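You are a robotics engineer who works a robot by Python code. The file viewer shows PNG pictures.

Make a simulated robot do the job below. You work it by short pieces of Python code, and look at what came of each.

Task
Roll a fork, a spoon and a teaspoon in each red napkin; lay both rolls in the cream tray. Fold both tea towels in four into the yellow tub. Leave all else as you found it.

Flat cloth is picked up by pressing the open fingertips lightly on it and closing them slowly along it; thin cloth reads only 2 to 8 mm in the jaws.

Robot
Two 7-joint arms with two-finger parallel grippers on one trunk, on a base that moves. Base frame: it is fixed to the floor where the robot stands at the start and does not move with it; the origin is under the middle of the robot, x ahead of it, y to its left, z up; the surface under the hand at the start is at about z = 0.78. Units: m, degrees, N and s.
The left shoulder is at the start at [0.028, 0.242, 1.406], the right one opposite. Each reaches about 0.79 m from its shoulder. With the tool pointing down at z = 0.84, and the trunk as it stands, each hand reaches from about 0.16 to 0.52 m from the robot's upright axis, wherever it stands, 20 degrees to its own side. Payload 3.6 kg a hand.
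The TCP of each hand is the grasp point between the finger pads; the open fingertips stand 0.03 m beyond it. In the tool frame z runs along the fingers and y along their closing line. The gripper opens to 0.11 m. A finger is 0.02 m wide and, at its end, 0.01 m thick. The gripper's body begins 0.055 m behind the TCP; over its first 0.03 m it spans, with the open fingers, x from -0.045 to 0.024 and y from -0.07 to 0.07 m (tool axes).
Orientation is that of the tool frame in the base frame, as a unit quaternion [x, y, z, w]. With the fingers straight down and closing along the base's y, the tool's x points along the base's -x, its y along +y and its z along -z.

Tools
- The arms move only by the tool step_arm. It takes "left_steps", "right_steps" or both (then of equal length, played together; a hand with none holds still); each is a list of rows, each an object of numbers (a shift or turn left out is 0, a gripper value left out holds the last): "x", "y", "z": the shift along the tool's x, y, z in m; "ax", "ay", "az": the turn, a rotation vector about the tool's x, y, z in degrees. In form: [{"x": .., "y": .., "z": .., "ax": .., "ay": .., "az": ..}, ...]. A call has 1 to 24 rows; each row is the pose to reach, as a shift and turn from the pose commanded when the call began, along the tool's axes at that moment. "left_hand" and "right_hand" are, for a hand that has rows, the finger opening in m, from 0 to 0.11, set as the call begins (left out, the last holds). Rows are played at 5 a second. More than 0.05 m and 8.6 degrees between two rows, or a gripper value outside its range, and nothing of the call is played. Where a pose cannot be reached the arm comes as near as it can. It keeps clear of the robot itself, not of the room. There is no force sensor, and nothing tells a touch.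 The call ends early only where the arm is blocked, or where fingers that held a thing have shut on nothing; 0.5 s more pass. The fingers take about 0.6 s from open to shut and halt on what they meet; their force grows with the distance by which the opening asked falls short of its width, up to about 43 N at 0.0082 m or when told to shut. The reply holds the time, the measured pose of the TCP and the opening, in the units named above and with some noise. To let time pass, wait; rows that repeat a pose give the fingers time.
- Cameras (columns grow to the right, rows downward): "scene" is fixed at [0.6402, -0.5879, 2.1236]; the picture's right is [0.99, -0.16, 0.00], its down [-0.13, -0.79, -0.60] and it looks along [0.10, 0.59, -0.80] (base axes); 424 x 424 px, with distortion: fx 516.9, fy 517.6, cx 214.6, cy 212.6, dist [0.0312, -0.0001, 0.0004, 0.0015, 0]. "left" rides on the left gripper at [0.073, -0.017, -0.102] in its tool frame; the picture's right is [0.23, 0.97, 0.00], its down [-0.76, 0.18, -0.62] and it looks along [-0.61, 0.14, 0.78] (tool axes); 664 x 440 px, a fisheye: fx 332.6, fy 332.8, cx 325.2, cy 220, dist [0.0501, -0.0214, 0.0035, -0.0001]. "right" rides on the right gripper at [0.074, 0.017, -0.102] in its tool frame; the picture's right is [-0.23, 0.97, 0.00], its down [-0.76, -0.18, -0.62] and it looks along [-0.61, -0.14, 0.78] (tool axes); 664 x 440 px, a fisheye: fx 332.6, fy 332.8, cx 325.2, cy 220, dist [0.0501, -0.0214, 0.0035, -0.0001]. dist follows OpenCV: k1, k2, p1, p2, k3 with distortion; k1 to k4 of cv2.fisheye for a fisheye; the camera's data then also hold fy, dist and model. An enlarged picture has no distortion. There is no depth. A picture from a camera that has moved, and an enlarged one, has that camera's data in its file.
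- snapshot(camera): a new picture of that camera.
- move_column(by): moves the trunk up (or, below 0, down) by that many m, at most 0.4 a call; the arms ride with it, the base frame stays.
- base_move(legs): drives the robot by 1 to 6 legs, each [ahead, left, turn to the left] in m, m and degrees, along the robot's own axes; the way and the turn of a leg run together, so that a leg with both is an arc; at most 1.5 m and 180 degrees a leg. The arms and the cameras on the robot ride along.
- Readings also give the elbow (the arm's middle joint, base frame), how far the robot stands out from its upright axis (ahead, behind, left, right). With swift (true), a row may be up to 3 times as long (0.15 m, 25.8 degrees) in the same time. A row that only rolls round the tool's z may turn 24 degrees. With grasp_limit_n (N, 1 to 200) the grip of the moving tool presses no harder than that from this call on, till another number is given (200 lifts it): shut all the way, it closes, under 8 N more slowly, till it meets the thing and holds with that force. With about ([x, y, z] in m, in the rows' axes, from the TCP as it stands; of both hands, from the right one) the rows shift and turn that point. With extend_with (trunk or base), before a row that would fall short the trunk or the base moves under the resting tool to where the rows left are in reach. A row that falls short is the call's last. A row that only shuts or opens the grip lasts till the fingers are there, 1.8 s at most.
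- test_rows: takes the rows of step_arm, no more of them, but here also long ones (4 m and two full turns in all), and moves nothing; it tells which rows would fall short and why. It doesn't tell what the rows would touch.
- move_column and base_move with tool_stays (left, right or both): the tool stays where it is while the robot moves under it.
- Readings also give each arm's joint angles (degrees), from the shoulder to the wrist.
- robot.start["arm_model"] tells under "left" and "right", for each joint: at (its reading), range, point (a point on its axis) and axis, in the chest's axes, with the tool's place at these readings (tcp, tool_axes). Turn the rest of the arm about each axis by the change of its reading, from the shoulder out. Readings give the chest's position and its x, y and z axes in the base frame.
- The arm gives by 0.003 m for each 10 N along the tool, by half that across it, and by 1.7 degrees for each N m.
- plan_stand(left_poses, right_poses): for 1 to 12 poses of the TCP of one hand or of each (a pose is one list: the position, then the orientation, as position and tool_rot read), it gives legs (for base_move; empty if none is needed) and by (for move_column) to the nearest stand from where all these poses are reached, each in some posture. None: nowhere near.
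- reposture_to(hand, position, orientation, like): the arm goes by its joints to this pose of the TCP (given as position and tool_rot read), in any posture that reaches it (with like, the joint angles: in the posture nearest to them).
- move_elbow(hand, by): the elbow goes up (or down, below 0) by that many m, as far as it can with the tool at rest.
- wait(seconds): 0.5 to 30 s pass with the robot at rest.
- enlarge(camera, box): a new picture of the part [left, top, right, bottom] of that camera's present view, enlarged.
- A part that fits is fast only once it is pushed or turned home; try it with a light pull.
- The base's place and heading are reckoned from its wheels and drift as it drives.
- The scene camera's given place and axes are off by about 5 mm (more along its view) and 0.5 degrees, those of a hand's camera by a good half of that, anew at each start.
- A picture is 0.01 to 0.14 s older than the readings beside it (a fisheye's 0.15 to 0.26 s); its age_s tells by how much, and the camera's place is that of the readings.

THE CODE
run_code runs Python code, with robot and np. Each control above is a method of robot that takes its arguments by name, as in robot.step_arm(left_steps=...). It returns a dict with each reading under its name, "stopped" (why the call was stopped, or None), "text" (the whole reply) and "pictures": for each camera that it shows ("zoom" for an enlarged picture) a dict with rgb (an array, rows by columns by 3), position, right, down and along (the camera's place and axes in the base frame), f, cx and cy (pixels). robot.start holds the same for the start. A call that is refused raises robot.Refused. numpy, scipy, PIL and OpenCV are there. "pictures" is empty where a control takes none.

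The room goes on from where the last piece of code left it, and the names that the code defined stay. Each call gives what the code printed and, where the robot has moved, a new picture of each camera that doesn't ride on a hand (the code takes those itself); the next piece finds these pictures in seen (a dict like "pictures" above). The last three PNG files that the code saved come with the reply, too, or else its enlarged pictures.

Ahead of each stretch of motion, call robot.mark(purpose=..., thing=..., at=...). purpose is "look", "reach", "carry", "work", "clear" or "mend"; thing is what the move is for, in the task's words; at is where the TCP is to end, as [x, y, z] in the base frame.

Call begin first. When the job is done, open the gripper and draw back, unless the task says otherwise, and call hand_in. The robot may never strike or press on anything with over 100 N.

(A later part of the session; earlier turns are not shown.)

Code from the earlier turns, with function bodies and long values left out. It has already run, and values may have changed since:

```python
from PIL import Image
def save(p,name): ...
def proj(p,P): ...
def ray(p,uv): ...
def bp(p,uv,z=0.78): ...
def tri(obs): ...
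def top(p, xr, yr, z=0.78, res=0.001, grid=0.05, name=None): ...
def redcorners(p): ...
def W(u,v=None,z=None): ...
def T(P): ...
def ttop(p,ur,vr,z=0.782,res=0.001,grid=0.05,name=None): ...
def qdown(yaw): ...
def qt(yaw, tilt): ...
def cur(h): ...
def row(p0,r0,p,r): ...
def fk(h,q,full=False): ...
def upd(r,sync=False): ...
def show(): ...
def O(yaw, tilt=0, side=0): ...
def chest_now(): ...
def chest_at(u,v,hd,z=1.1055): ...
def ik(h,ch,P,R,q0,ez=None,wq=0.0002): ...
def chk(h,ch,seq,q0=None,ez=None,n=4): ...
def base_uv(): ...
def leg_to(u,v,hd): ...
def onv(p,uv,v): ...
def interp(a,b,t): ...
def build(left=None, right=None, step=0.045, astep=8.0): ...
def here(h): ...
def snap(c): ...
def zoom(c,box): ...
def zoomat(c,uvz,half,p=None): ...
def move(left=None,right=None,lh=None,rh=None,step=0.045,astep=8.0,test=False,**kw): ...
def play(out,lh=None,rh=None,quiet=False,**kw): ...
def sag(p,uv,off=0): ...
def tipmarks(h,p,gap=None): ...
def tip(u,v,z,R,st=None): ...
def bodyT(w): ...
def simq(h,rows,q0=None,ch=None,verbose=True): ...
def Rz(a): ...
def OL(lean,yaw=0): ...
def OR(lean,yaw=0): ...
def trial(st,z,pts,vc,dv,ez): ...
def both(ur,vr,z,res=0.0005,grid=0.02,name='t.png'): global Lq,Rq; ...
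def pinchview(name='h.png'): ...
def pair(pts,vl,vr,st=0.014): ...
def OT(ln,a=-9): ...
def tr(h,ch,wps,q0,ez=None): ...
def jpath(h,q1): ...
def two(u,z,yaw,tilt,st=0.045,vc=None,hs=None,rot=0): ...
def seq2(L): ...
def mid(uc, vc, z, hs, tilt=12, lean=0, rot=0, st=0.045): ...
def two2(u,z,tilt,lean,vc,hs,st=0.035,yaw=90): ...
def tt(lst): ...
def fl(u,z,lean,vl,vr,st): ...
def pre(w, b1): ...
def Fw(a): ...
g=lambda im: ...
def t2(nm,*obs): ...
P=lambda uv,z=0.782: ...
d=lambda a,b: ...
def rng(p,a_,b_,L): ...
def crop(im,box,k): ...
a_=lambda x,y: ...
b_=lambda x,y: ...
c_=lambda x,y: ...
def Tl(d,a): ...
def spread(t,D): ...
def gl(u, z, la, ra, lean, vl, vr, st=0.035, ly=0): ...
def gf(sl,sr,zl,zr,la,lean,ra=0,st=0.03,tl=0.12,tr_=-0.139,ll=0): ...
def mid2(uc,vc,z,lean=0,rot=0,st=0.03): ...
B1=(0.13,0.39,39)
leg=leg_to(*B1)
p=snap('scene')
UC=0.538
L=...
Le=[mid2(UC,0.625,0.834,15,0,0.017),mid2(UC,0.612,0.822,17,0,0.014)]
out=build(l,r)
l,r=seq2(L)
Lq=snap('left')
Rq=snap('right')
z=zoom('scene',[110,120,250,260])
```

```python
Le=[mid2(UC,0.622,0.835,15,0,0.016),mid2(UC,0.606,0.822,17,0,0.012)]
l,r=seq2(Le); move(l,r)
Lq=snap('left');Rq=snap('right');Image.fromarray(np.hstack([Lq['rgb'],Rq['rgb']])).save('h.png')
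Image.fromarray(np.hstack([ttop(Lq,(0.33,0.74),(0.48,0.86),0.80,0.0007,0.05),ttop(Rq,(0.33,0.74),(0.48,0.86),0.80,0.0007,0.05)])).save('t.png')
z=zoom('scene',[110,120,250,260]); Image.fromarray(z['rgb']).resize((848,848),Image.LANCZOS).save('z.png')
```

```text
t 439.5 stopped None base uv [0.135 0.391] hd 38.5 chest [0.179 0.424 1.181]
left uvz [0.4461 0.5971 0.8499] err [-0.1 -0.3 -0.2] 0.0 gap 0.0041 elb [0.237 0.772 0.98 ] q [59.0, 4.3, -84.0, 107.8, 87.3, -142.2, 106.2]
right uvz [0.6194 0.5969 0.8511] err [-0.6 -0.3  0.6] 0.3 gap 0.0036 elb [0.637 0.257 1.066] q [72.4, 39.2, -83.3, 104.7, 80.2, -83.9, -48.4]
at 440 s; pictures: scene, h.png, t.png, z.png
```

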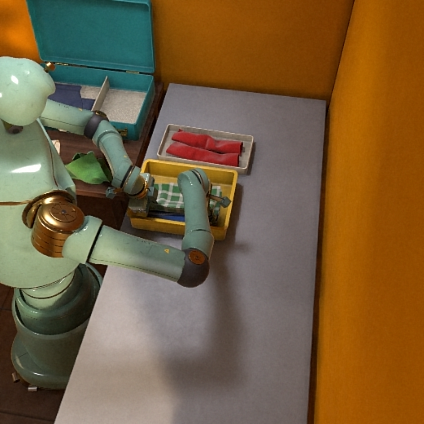

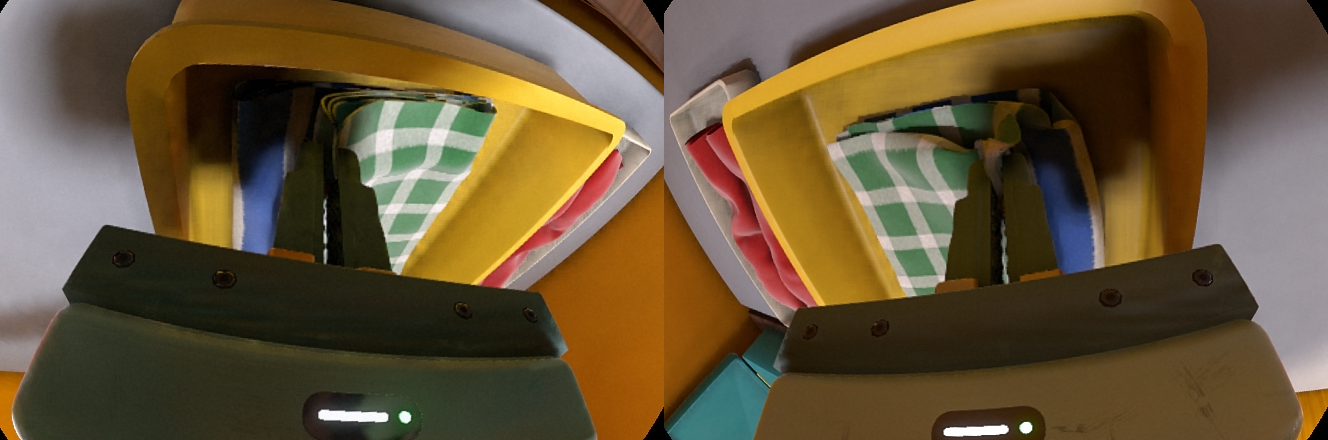

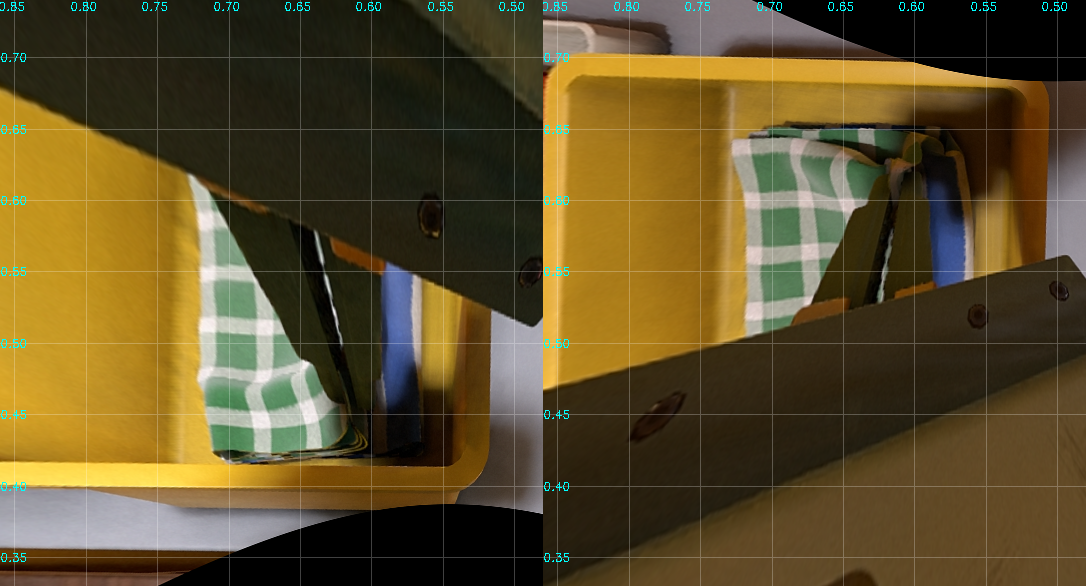

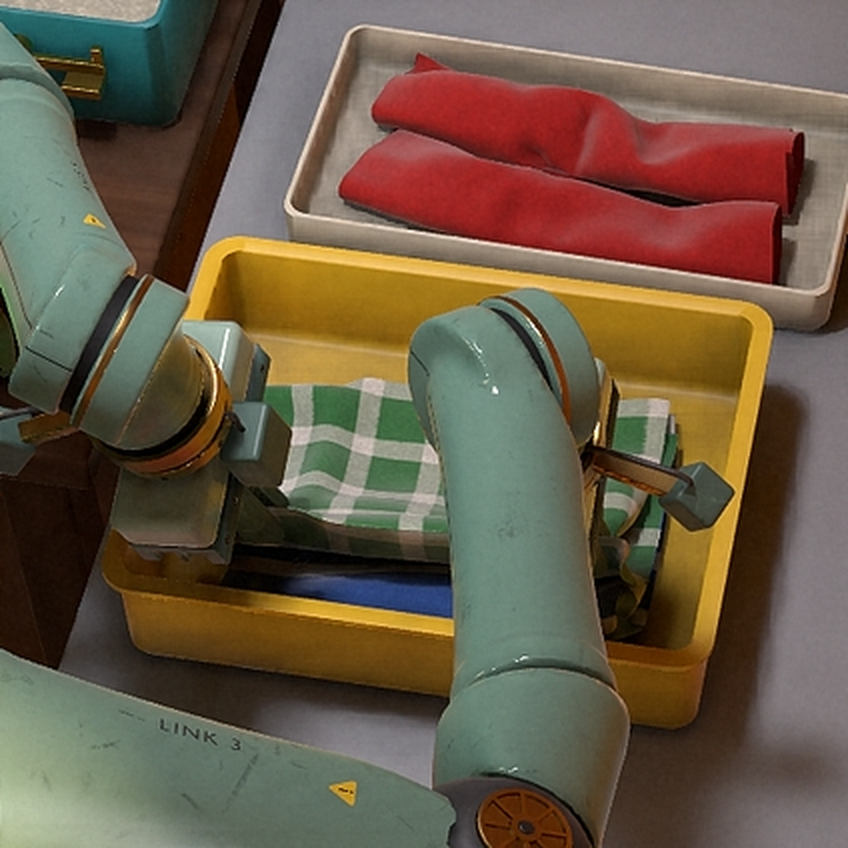

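```python
robot.mark(purpose='clear',thing='green checked tea towel',at=W(0.54,0.56,0.98).tolist())
L=[mid2(UC,0.6055,0.8225,17,0,0.02),mid2(UC,0.605,0.823,17,0,0.02),mid2(UC,0.592,0.837,17,0,0.011),mid2(UC,0.575,0.87,15,0,0.014),mid2(UC,0.57,0.93,8,0,0.03)]
l,r=seq2(L); move(l,r,lh=0.022,rh=0.022)
Lq=snap('left');Rq=snap('right');Image.fromarray(np.hstack([Lq['rgb'],Rq['rgb']])).save('h.png')
Image.fromarray(np.hstack([ttop(Lq,(0.33,0.74),(0.48,0.86),0.80,0.0007,0.05),ttop(Rq,(0.33,0.74),(0.48,0.86),0.80,0.0007,0.05)])).save('t.png')
z=zoom('scene',[110,120,250,260]); Image.fromarray(z['rgb']).resize((848,848),Image.LANCZOS).save('z.png')
```

```text
t 442.3 stopped None base uv [0.135 0.391] hd 38.5 chest [0.179 0.424 1.181]
left uvz [0.4463 0.5657 0.9589] err [ 0.1 -0.2 -0.2] 0.1 gap 0.0219 elb [0.287 0.795 1.076] q [78.9, 1.7, -81.4, 114.6, 112.5, -138.2, 118.2]
right uvz [0.6202 0.5656 0.9591] err [ 0.3 -0.2 -0.4] 0.1 gap 0.0224 elb [0.656 0.256 1.14 ] q [89.5, 41.9, -84.5, 111.4, 107.1, -104.6, -39.0]
at 442 s; pictures: scene, h.png, t.png, z.png
```

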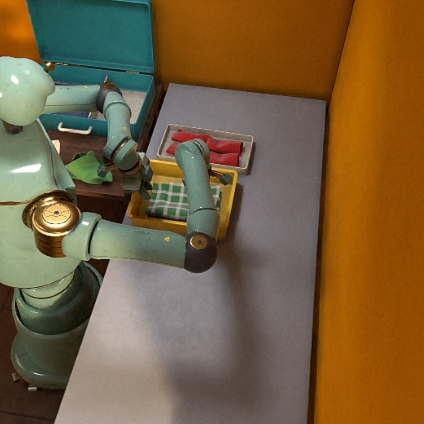

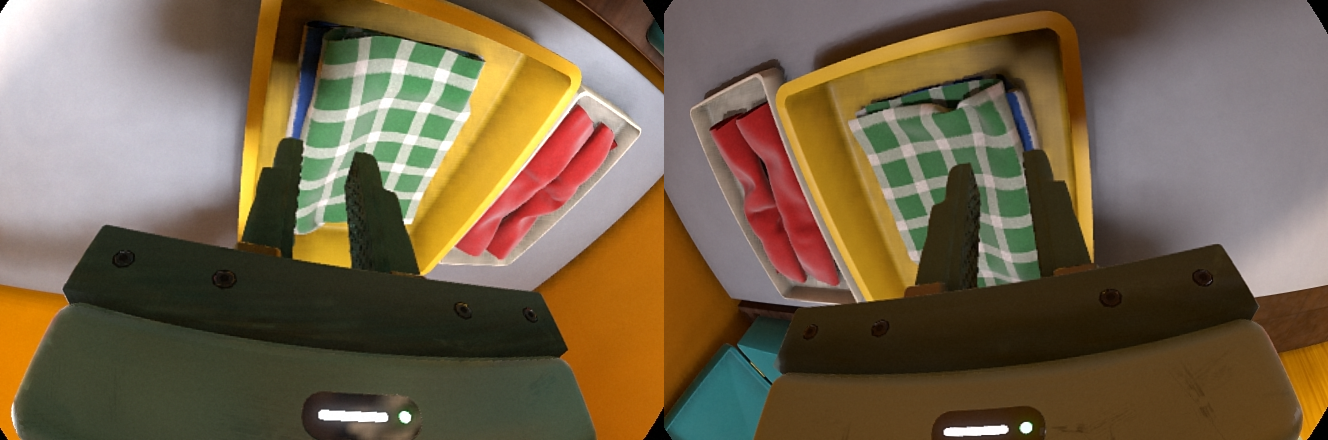

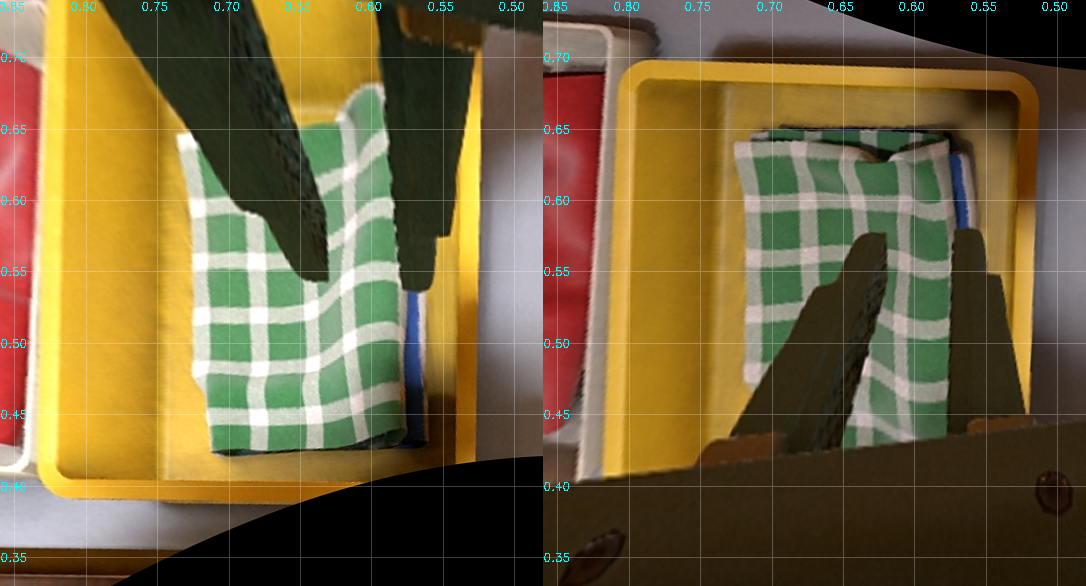

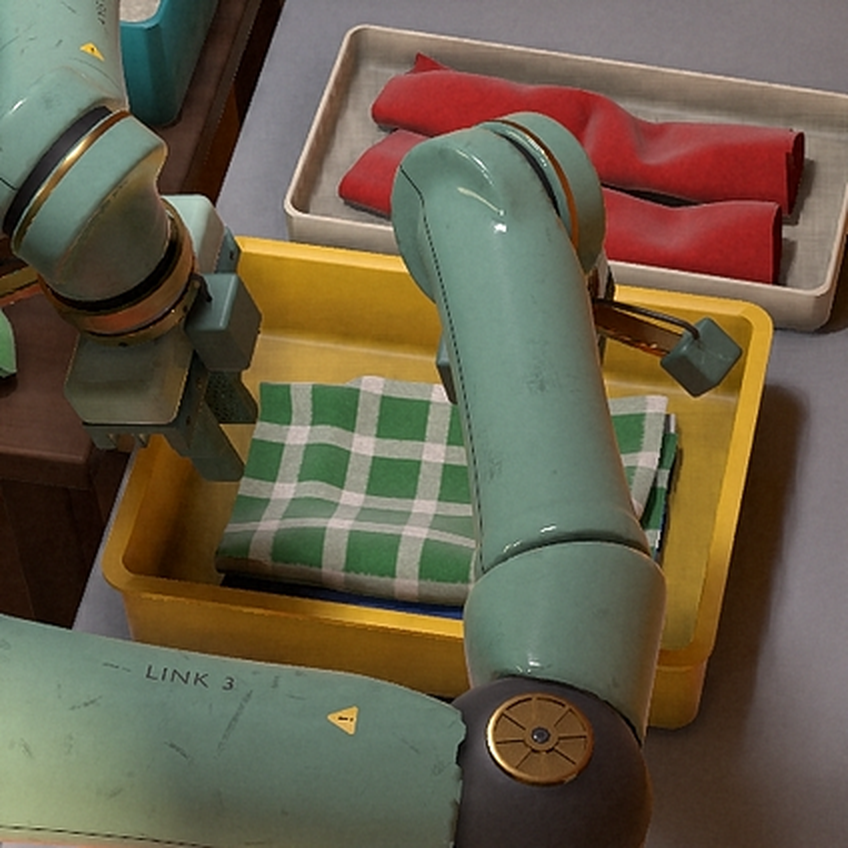

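```python
a=zoom('left',[270,10,500,240]); b=zoom('right',[170,60,400,290])
Image.fromarray(np.hstack([a['rgb'],b['rgb']])).resize((1992,996),Image.LANCZOS).save('h.png')
z=zoom('scene',[135,165,235,235]); Image.fromarray(z['rgb']).resize((z['rgb'].shape[1]*3,z['rgb'].shape[0]*3),Image.LANCZOS).save('z.png')
```

```text
at 442 s; pictures: h.png, z.png
```

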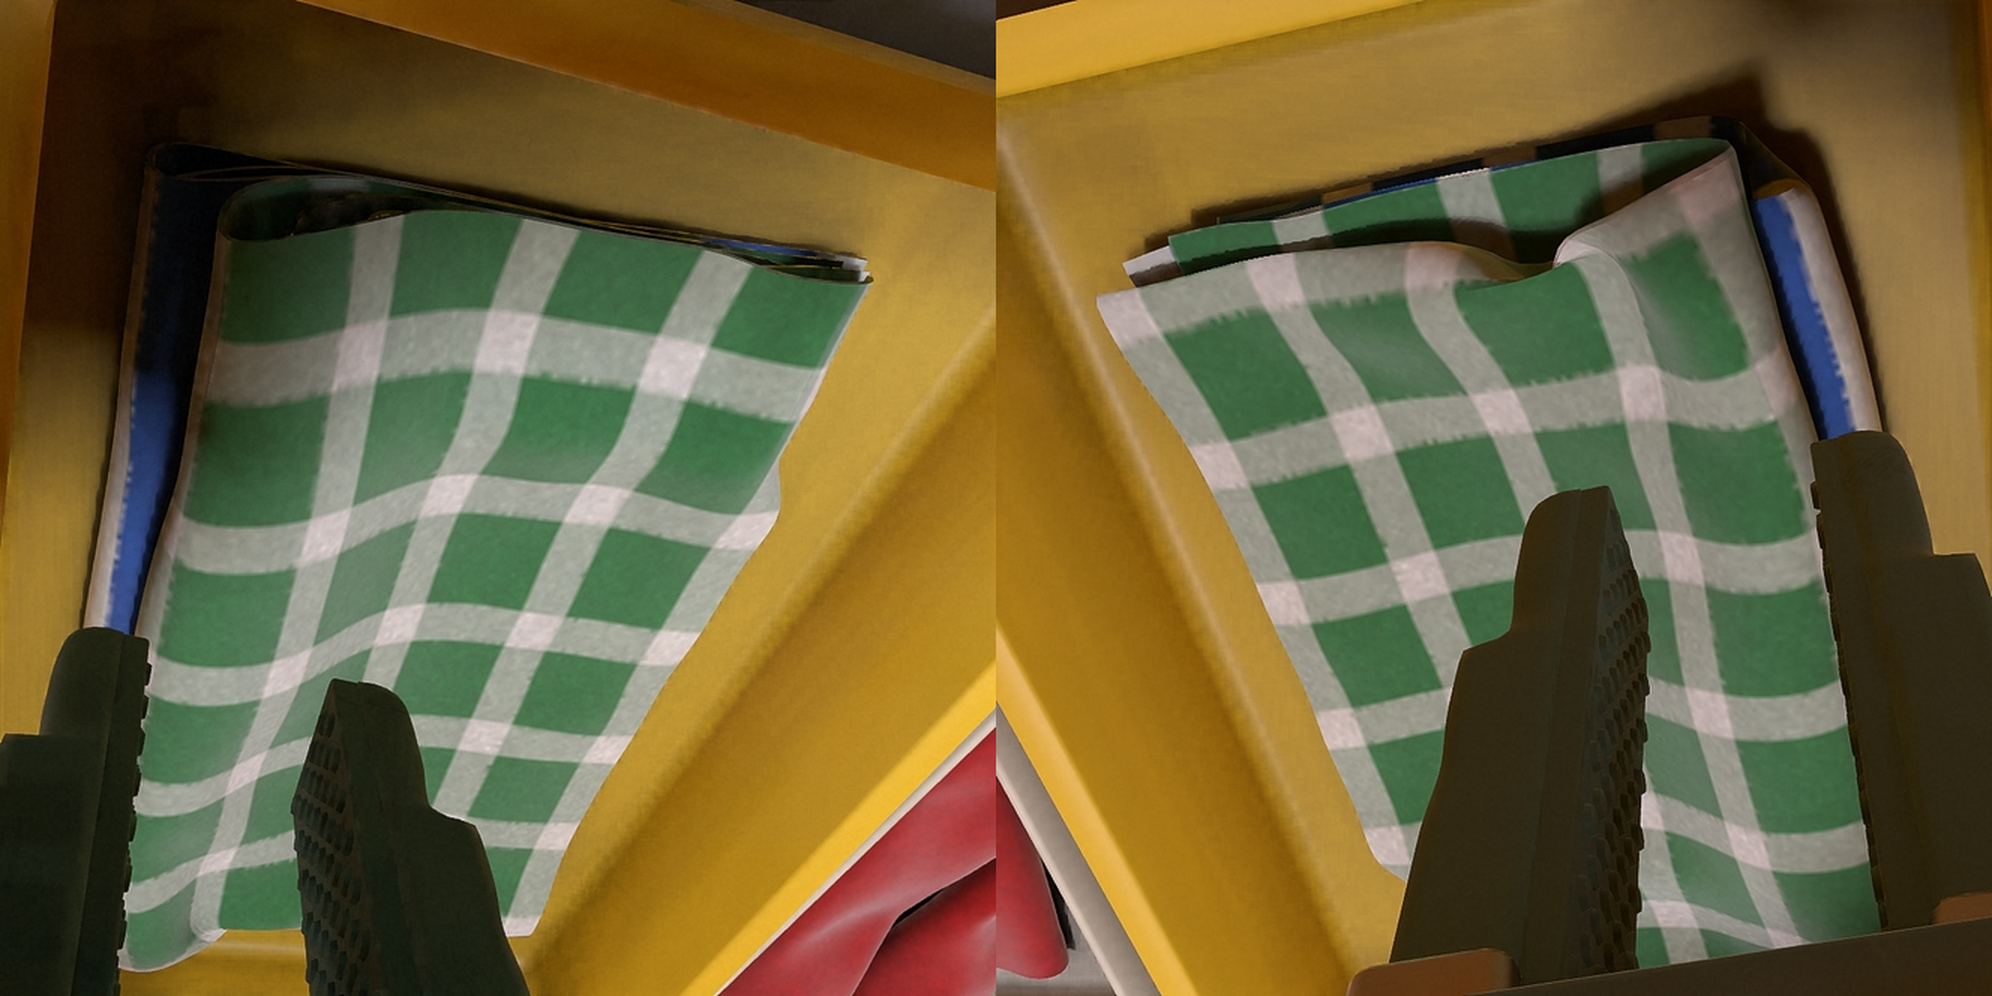

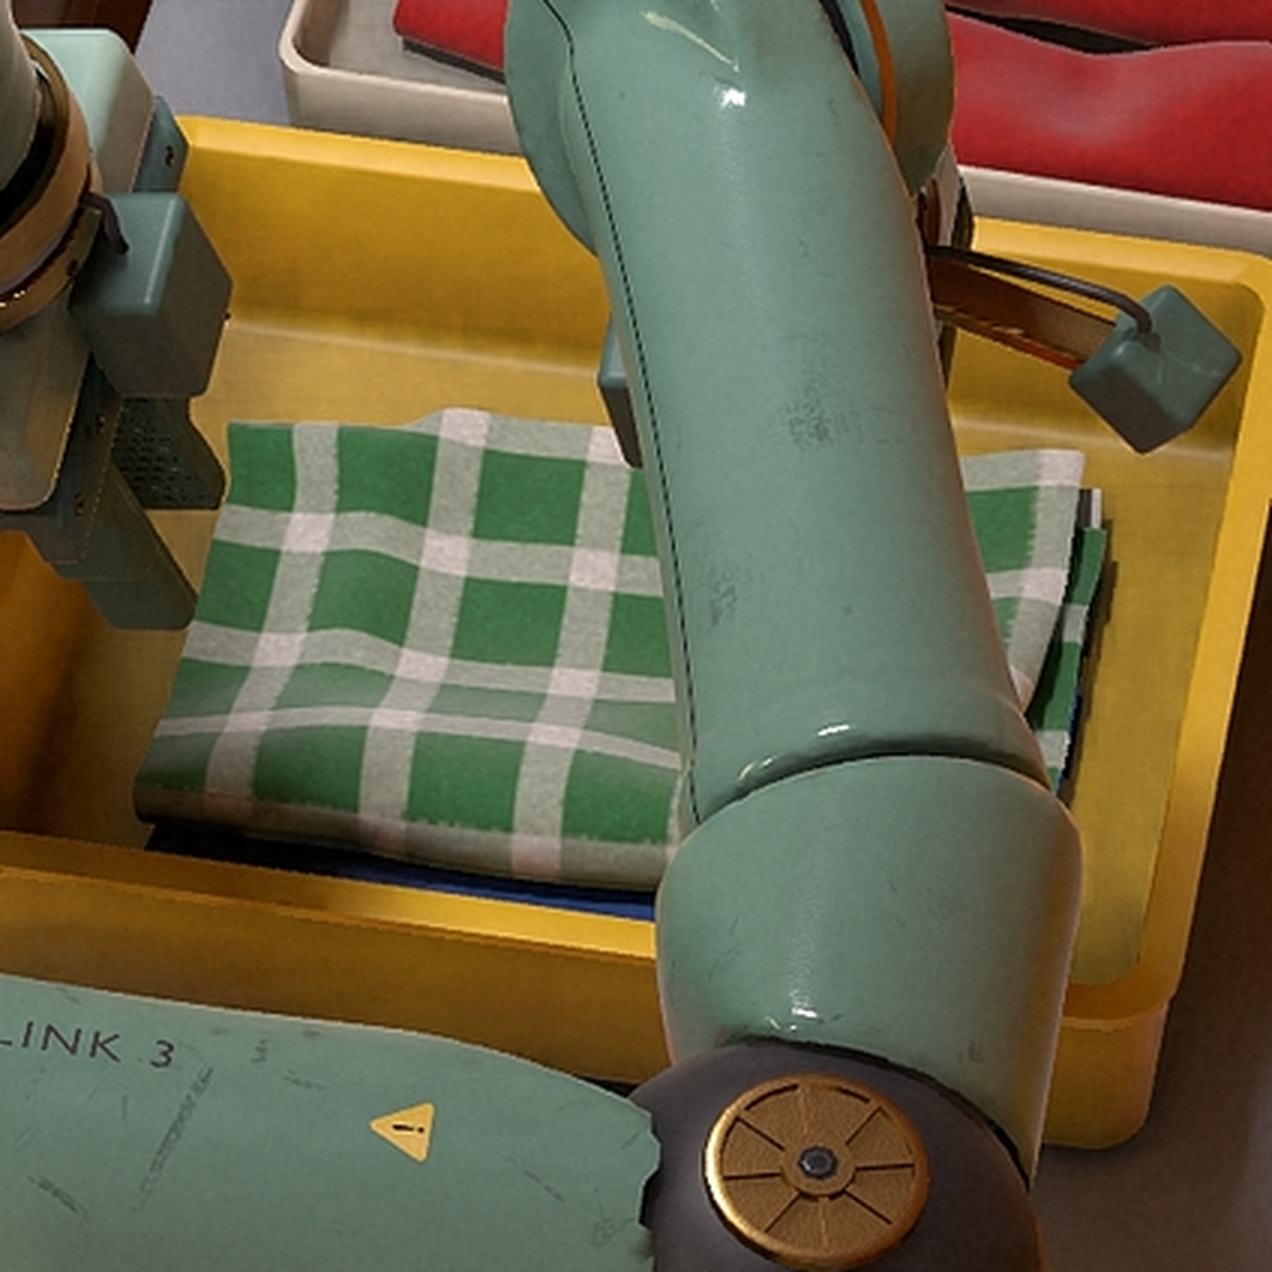

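```python
A_=lambda x,y:(a,(x/1.5,y/1.5)); B_=lambda x,y:(b,((x-996)/1.5,y/1.5))
# column next to the fold: rows 1..5 from the near edge
for nm,pa,pb in [('c3 r1',(360,352),(1775,925)),('c3 r2',(325,535),(1745,845)),('c3 r3',(285,675),(1712,715)),('c3 r4',(250,775),(1680,555)),('c3 r5',(217,862),(1640,395)),
                 ('c1 r4',(485,738),(1418,578)),('edge r2',(752,527),(1385,845)),('edge r3',(662,648),(1337,730)),('edge r4',(607,748),(1285,602)),('edge r5',(555,835),(1215,466))]:
    t2(nm,A_(*pa),B_(*pb))
```

```text
c3 r1 [0.4514 0.6047 0.8141] [0.0018 0.0018]
c3 r2 [0.4864 0.6056 0.8234] [0.0028 0.0028]
c3 r3 [0.5252 0.6063 0.8232] [0.0036 0.0036]
c3 r4 [0.5642 0.6067 0.8179] [0.0045 0.0045]
c3 r5 [0.6012 0.6063 0.8172] [0.004 0.004]
c1 r4 [0.5586 0.679  0.7982] [0.0038 0.0038]
edge r2 [0.4794 0.7159 0.8028] [0.003 0.003]
edge r3 [0.5188 0.7153 0.8007] [0.0021 0.0021]
edge r4 [0.557  0.7178 0.7982] [0.0038 0.0038]
edge r5 [0.5958 0.7199 0.7981] [0.0033 0.0033]
at 442 s; pictures: none, as the robot has not moved
```

```python
robot.mark(purpose='clear',thing='yellow tub',at=W(0.52,0.42,1.05).tolist())
l=[tip(0.44,0.47,1.02,O(0,10),0.04)]; r=[tip(0.60,0.36,1.02,O(150,0),0.04)]
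out=build(l,r)
for h in out: simq(h,out[h])
move(l,r,lh=0.07,rh=0.07)
p=snap('scene'); s0=robot.start['pictures']['scene']['rgb']
Image.fromarray(np.hstack([s0,p['rgb']])).resize((1696,848),Image.LANCZOS).save('s.png')
z=zoom('scene',[120,110,260,250]); Image.fromarray(z['rgb']).resize((1060,1060),Image.LANCZOS).save('z.png')
Lq=snap('left');Rq=snap('right');Image.fromarray(np.hstack([Lq['rgb'],Rq['rgb']])).save('h.png')
```

```text
left pred q [  93.  -12.  -76.  109.  128. -133.  128.] elbow [0.335 0.739 1.155] lowest [0.297 0.788 1.09 ] err 0.000
right pred q [ 109.   77.  -87.  135.  142. -121.  -12.] elbow [0.605 0.074 1.197] lowest [0.657 0.227 1.155] err 0.000
Traceback (most recent call last):
  File "code175", line 5, in <module>
    move(l,r,lh=0.07,rh=0.07)
    ~~~~^^^^^^^^^^^^^^^^^^^^^
  File "code18", line 7, in move
    if 'fall short' in r['text']: raise RuntimeError('not played: '+r['text'])
                                  ^^^^^^^^^^^^^^^^^^^^^^^^^^^^^^^^^^^^^^^^^^^^
RuntimeError: not played: left hand would fall short: row 5, 6 (row 5: the arm would meet the robot's body; short by 0.023 m and 1.0 degrees; the last pose is in reach with the trunk moved by -0.05 m; with extend_with the robot looks for a place from which the rows are in reach)
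at 442 s; pictures: scene
```

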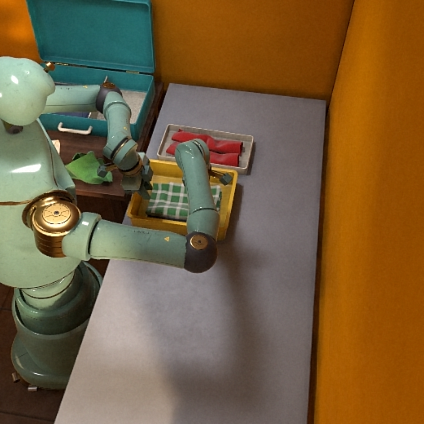

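```python
l=[tip(0.41,0.63,1.06,O(0,14),0.04)]; r=[tip(0.65,0.40,1.03,O(155,0),0.04)]
robot.mark(purpose='clear',thing='yellow tub',at=W(0.65,0.40,1.06).tolist())
out=build(l,r)
for h in out: simq(h,out[h])
move(l,r,lh=0.07,rh=0.07)
p=snap('scene'); s0=robot.start['pictures']['scene']['rgb']
Image.fromarray(np.hstack([s0,p['rgb']])).resize((1696,848),Image.LANCZOS).save('s.png')
z=zoom('scene',[120,110,260,250]); Image.fromarray(z['rgb']).resize((1060,1060),Image.LANCZOS).save('z.png')
Lq=snap('left');Rq=snap('right');Image.fromarray(np.hstack([Lq['rgb'],Rq['rgb']])).save('h.png')
```

```text
left pred q [  94.   18.  -66.  126.  136. -134.  116.] elbow [0.239 0.871 1.165] lowest [0.281 0.813 1.095] err 0.000
right pred q [ 109.   69.  -88.  121.  141. -122.  -22.] elbow [0.628 0.115 1.204] lowest [0.657 0.228 1.157] err 0.000
t 444.0 stopped None base uv [0.135 0.391] hd 38.5 chest [0.18  0.425 1.181]
left uvz [0.403  0.6297 1.0893] err [ 0.2 -0.3  0.2] 0.2 gap 0.0695 elb [0.239 0.872 1.168] q [94.7, 18.0, -66.0, 125.6, 136.0, -133.4, 115.1]
right uvz [0.6496 0.3996 1.0599] err [-0.4 -0.4 -0.1] 0.2 gap 0.07 elb [0.627 0.114 1.204] q [109.0, 68.8, -87.5, 120.9, 141.2, -121.5, -21.7]
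at 444 s; pictures: scene, s.png, z.png, h.png
```

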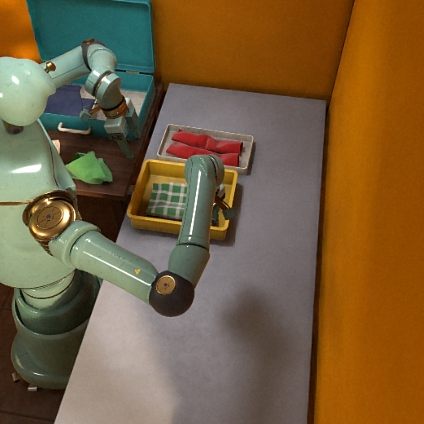

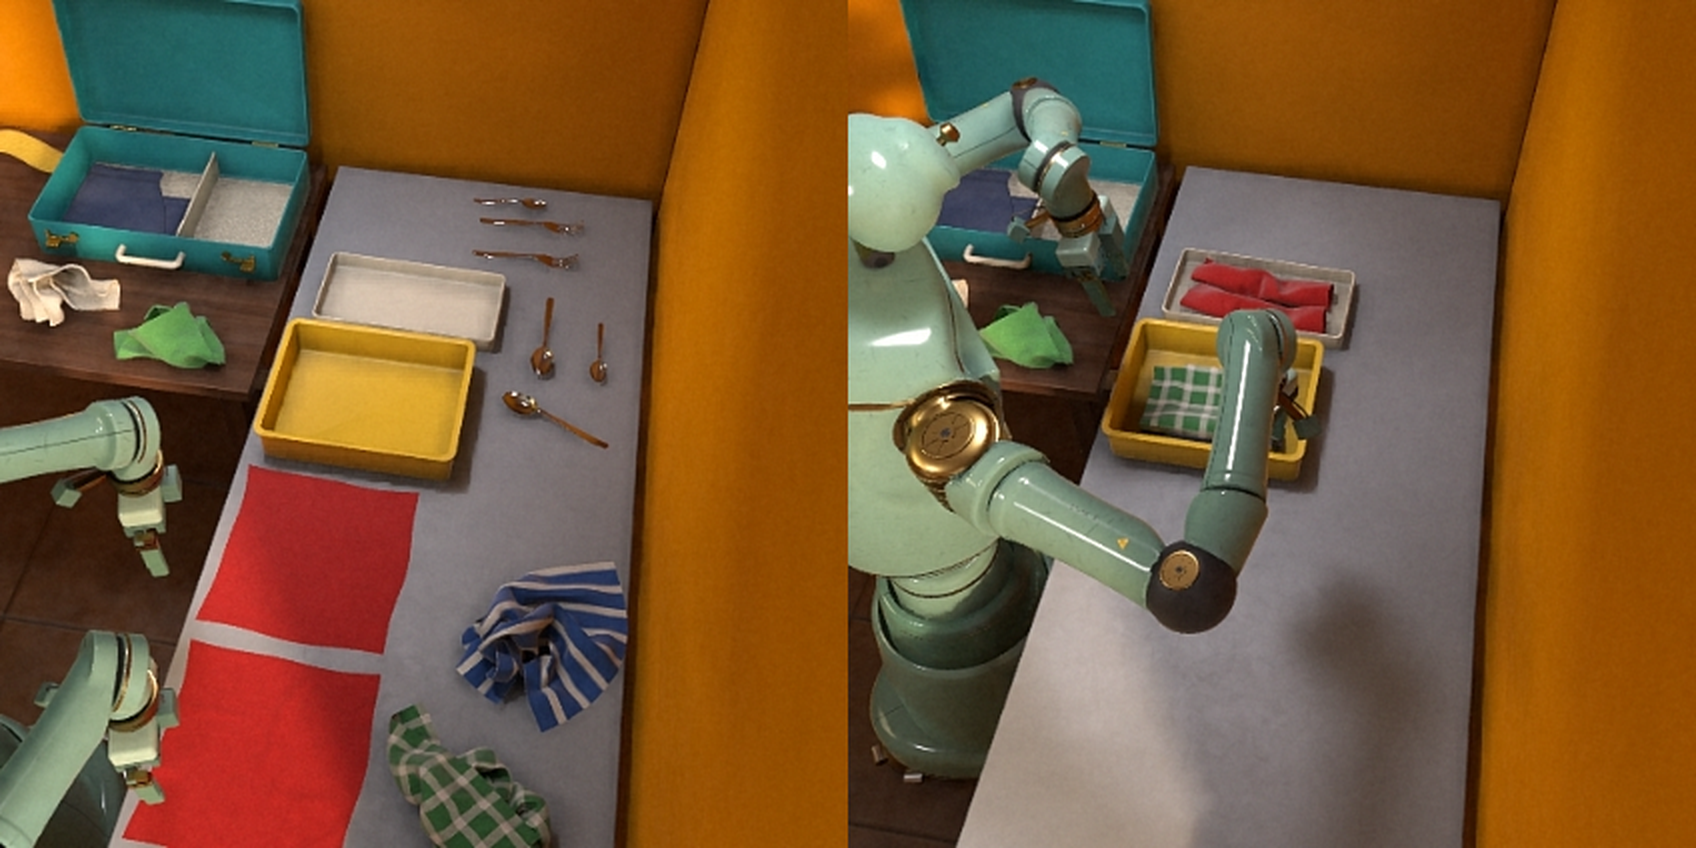

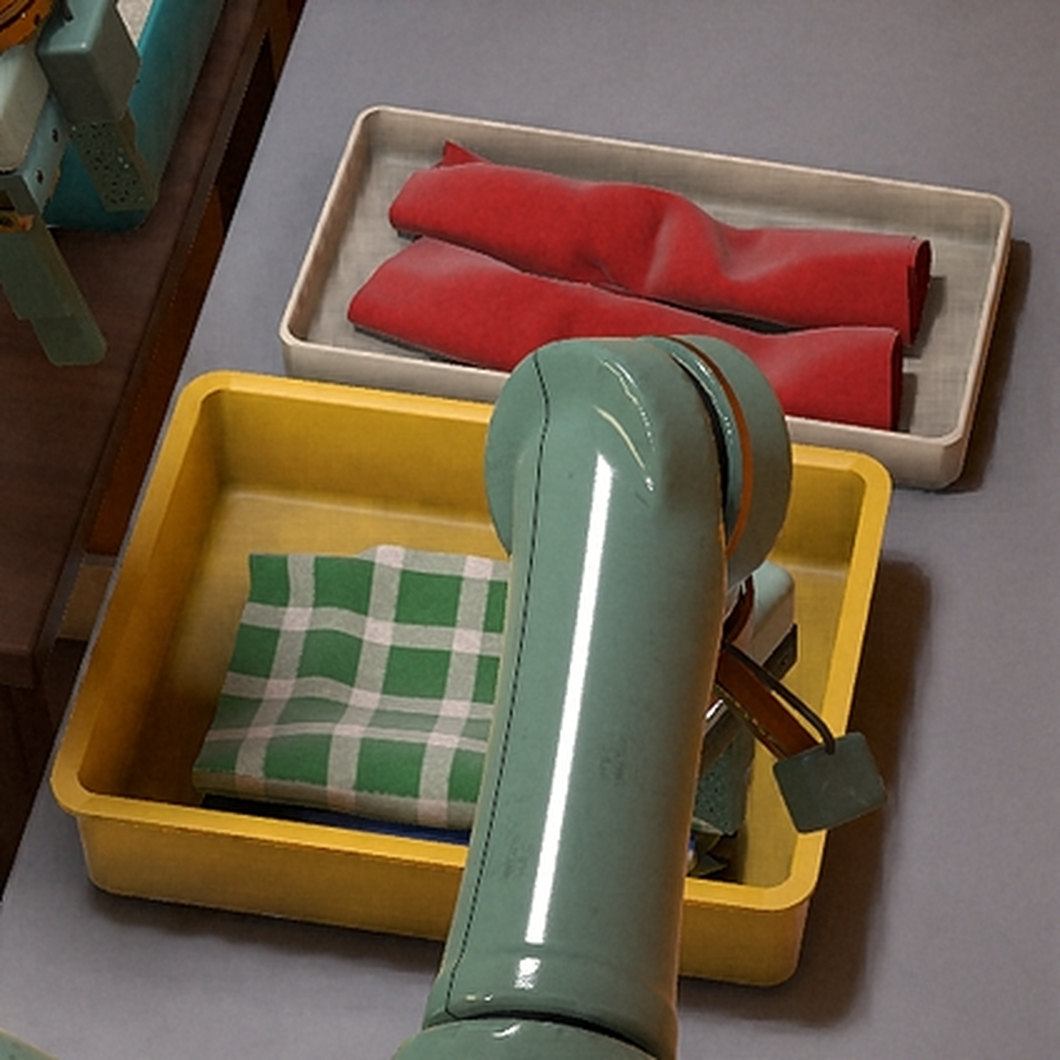

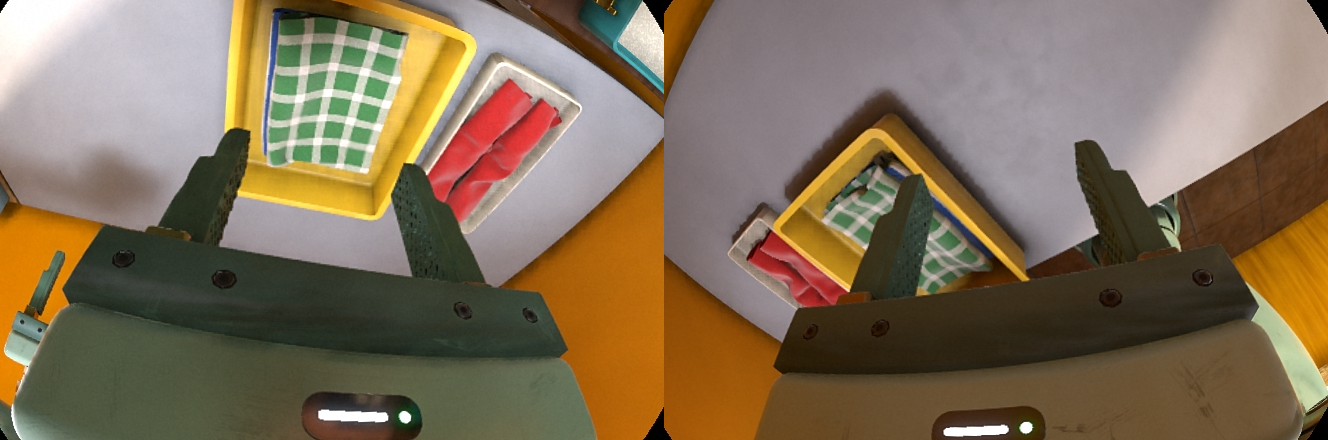

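Request:
hand_in()

```text
Handed in.
```

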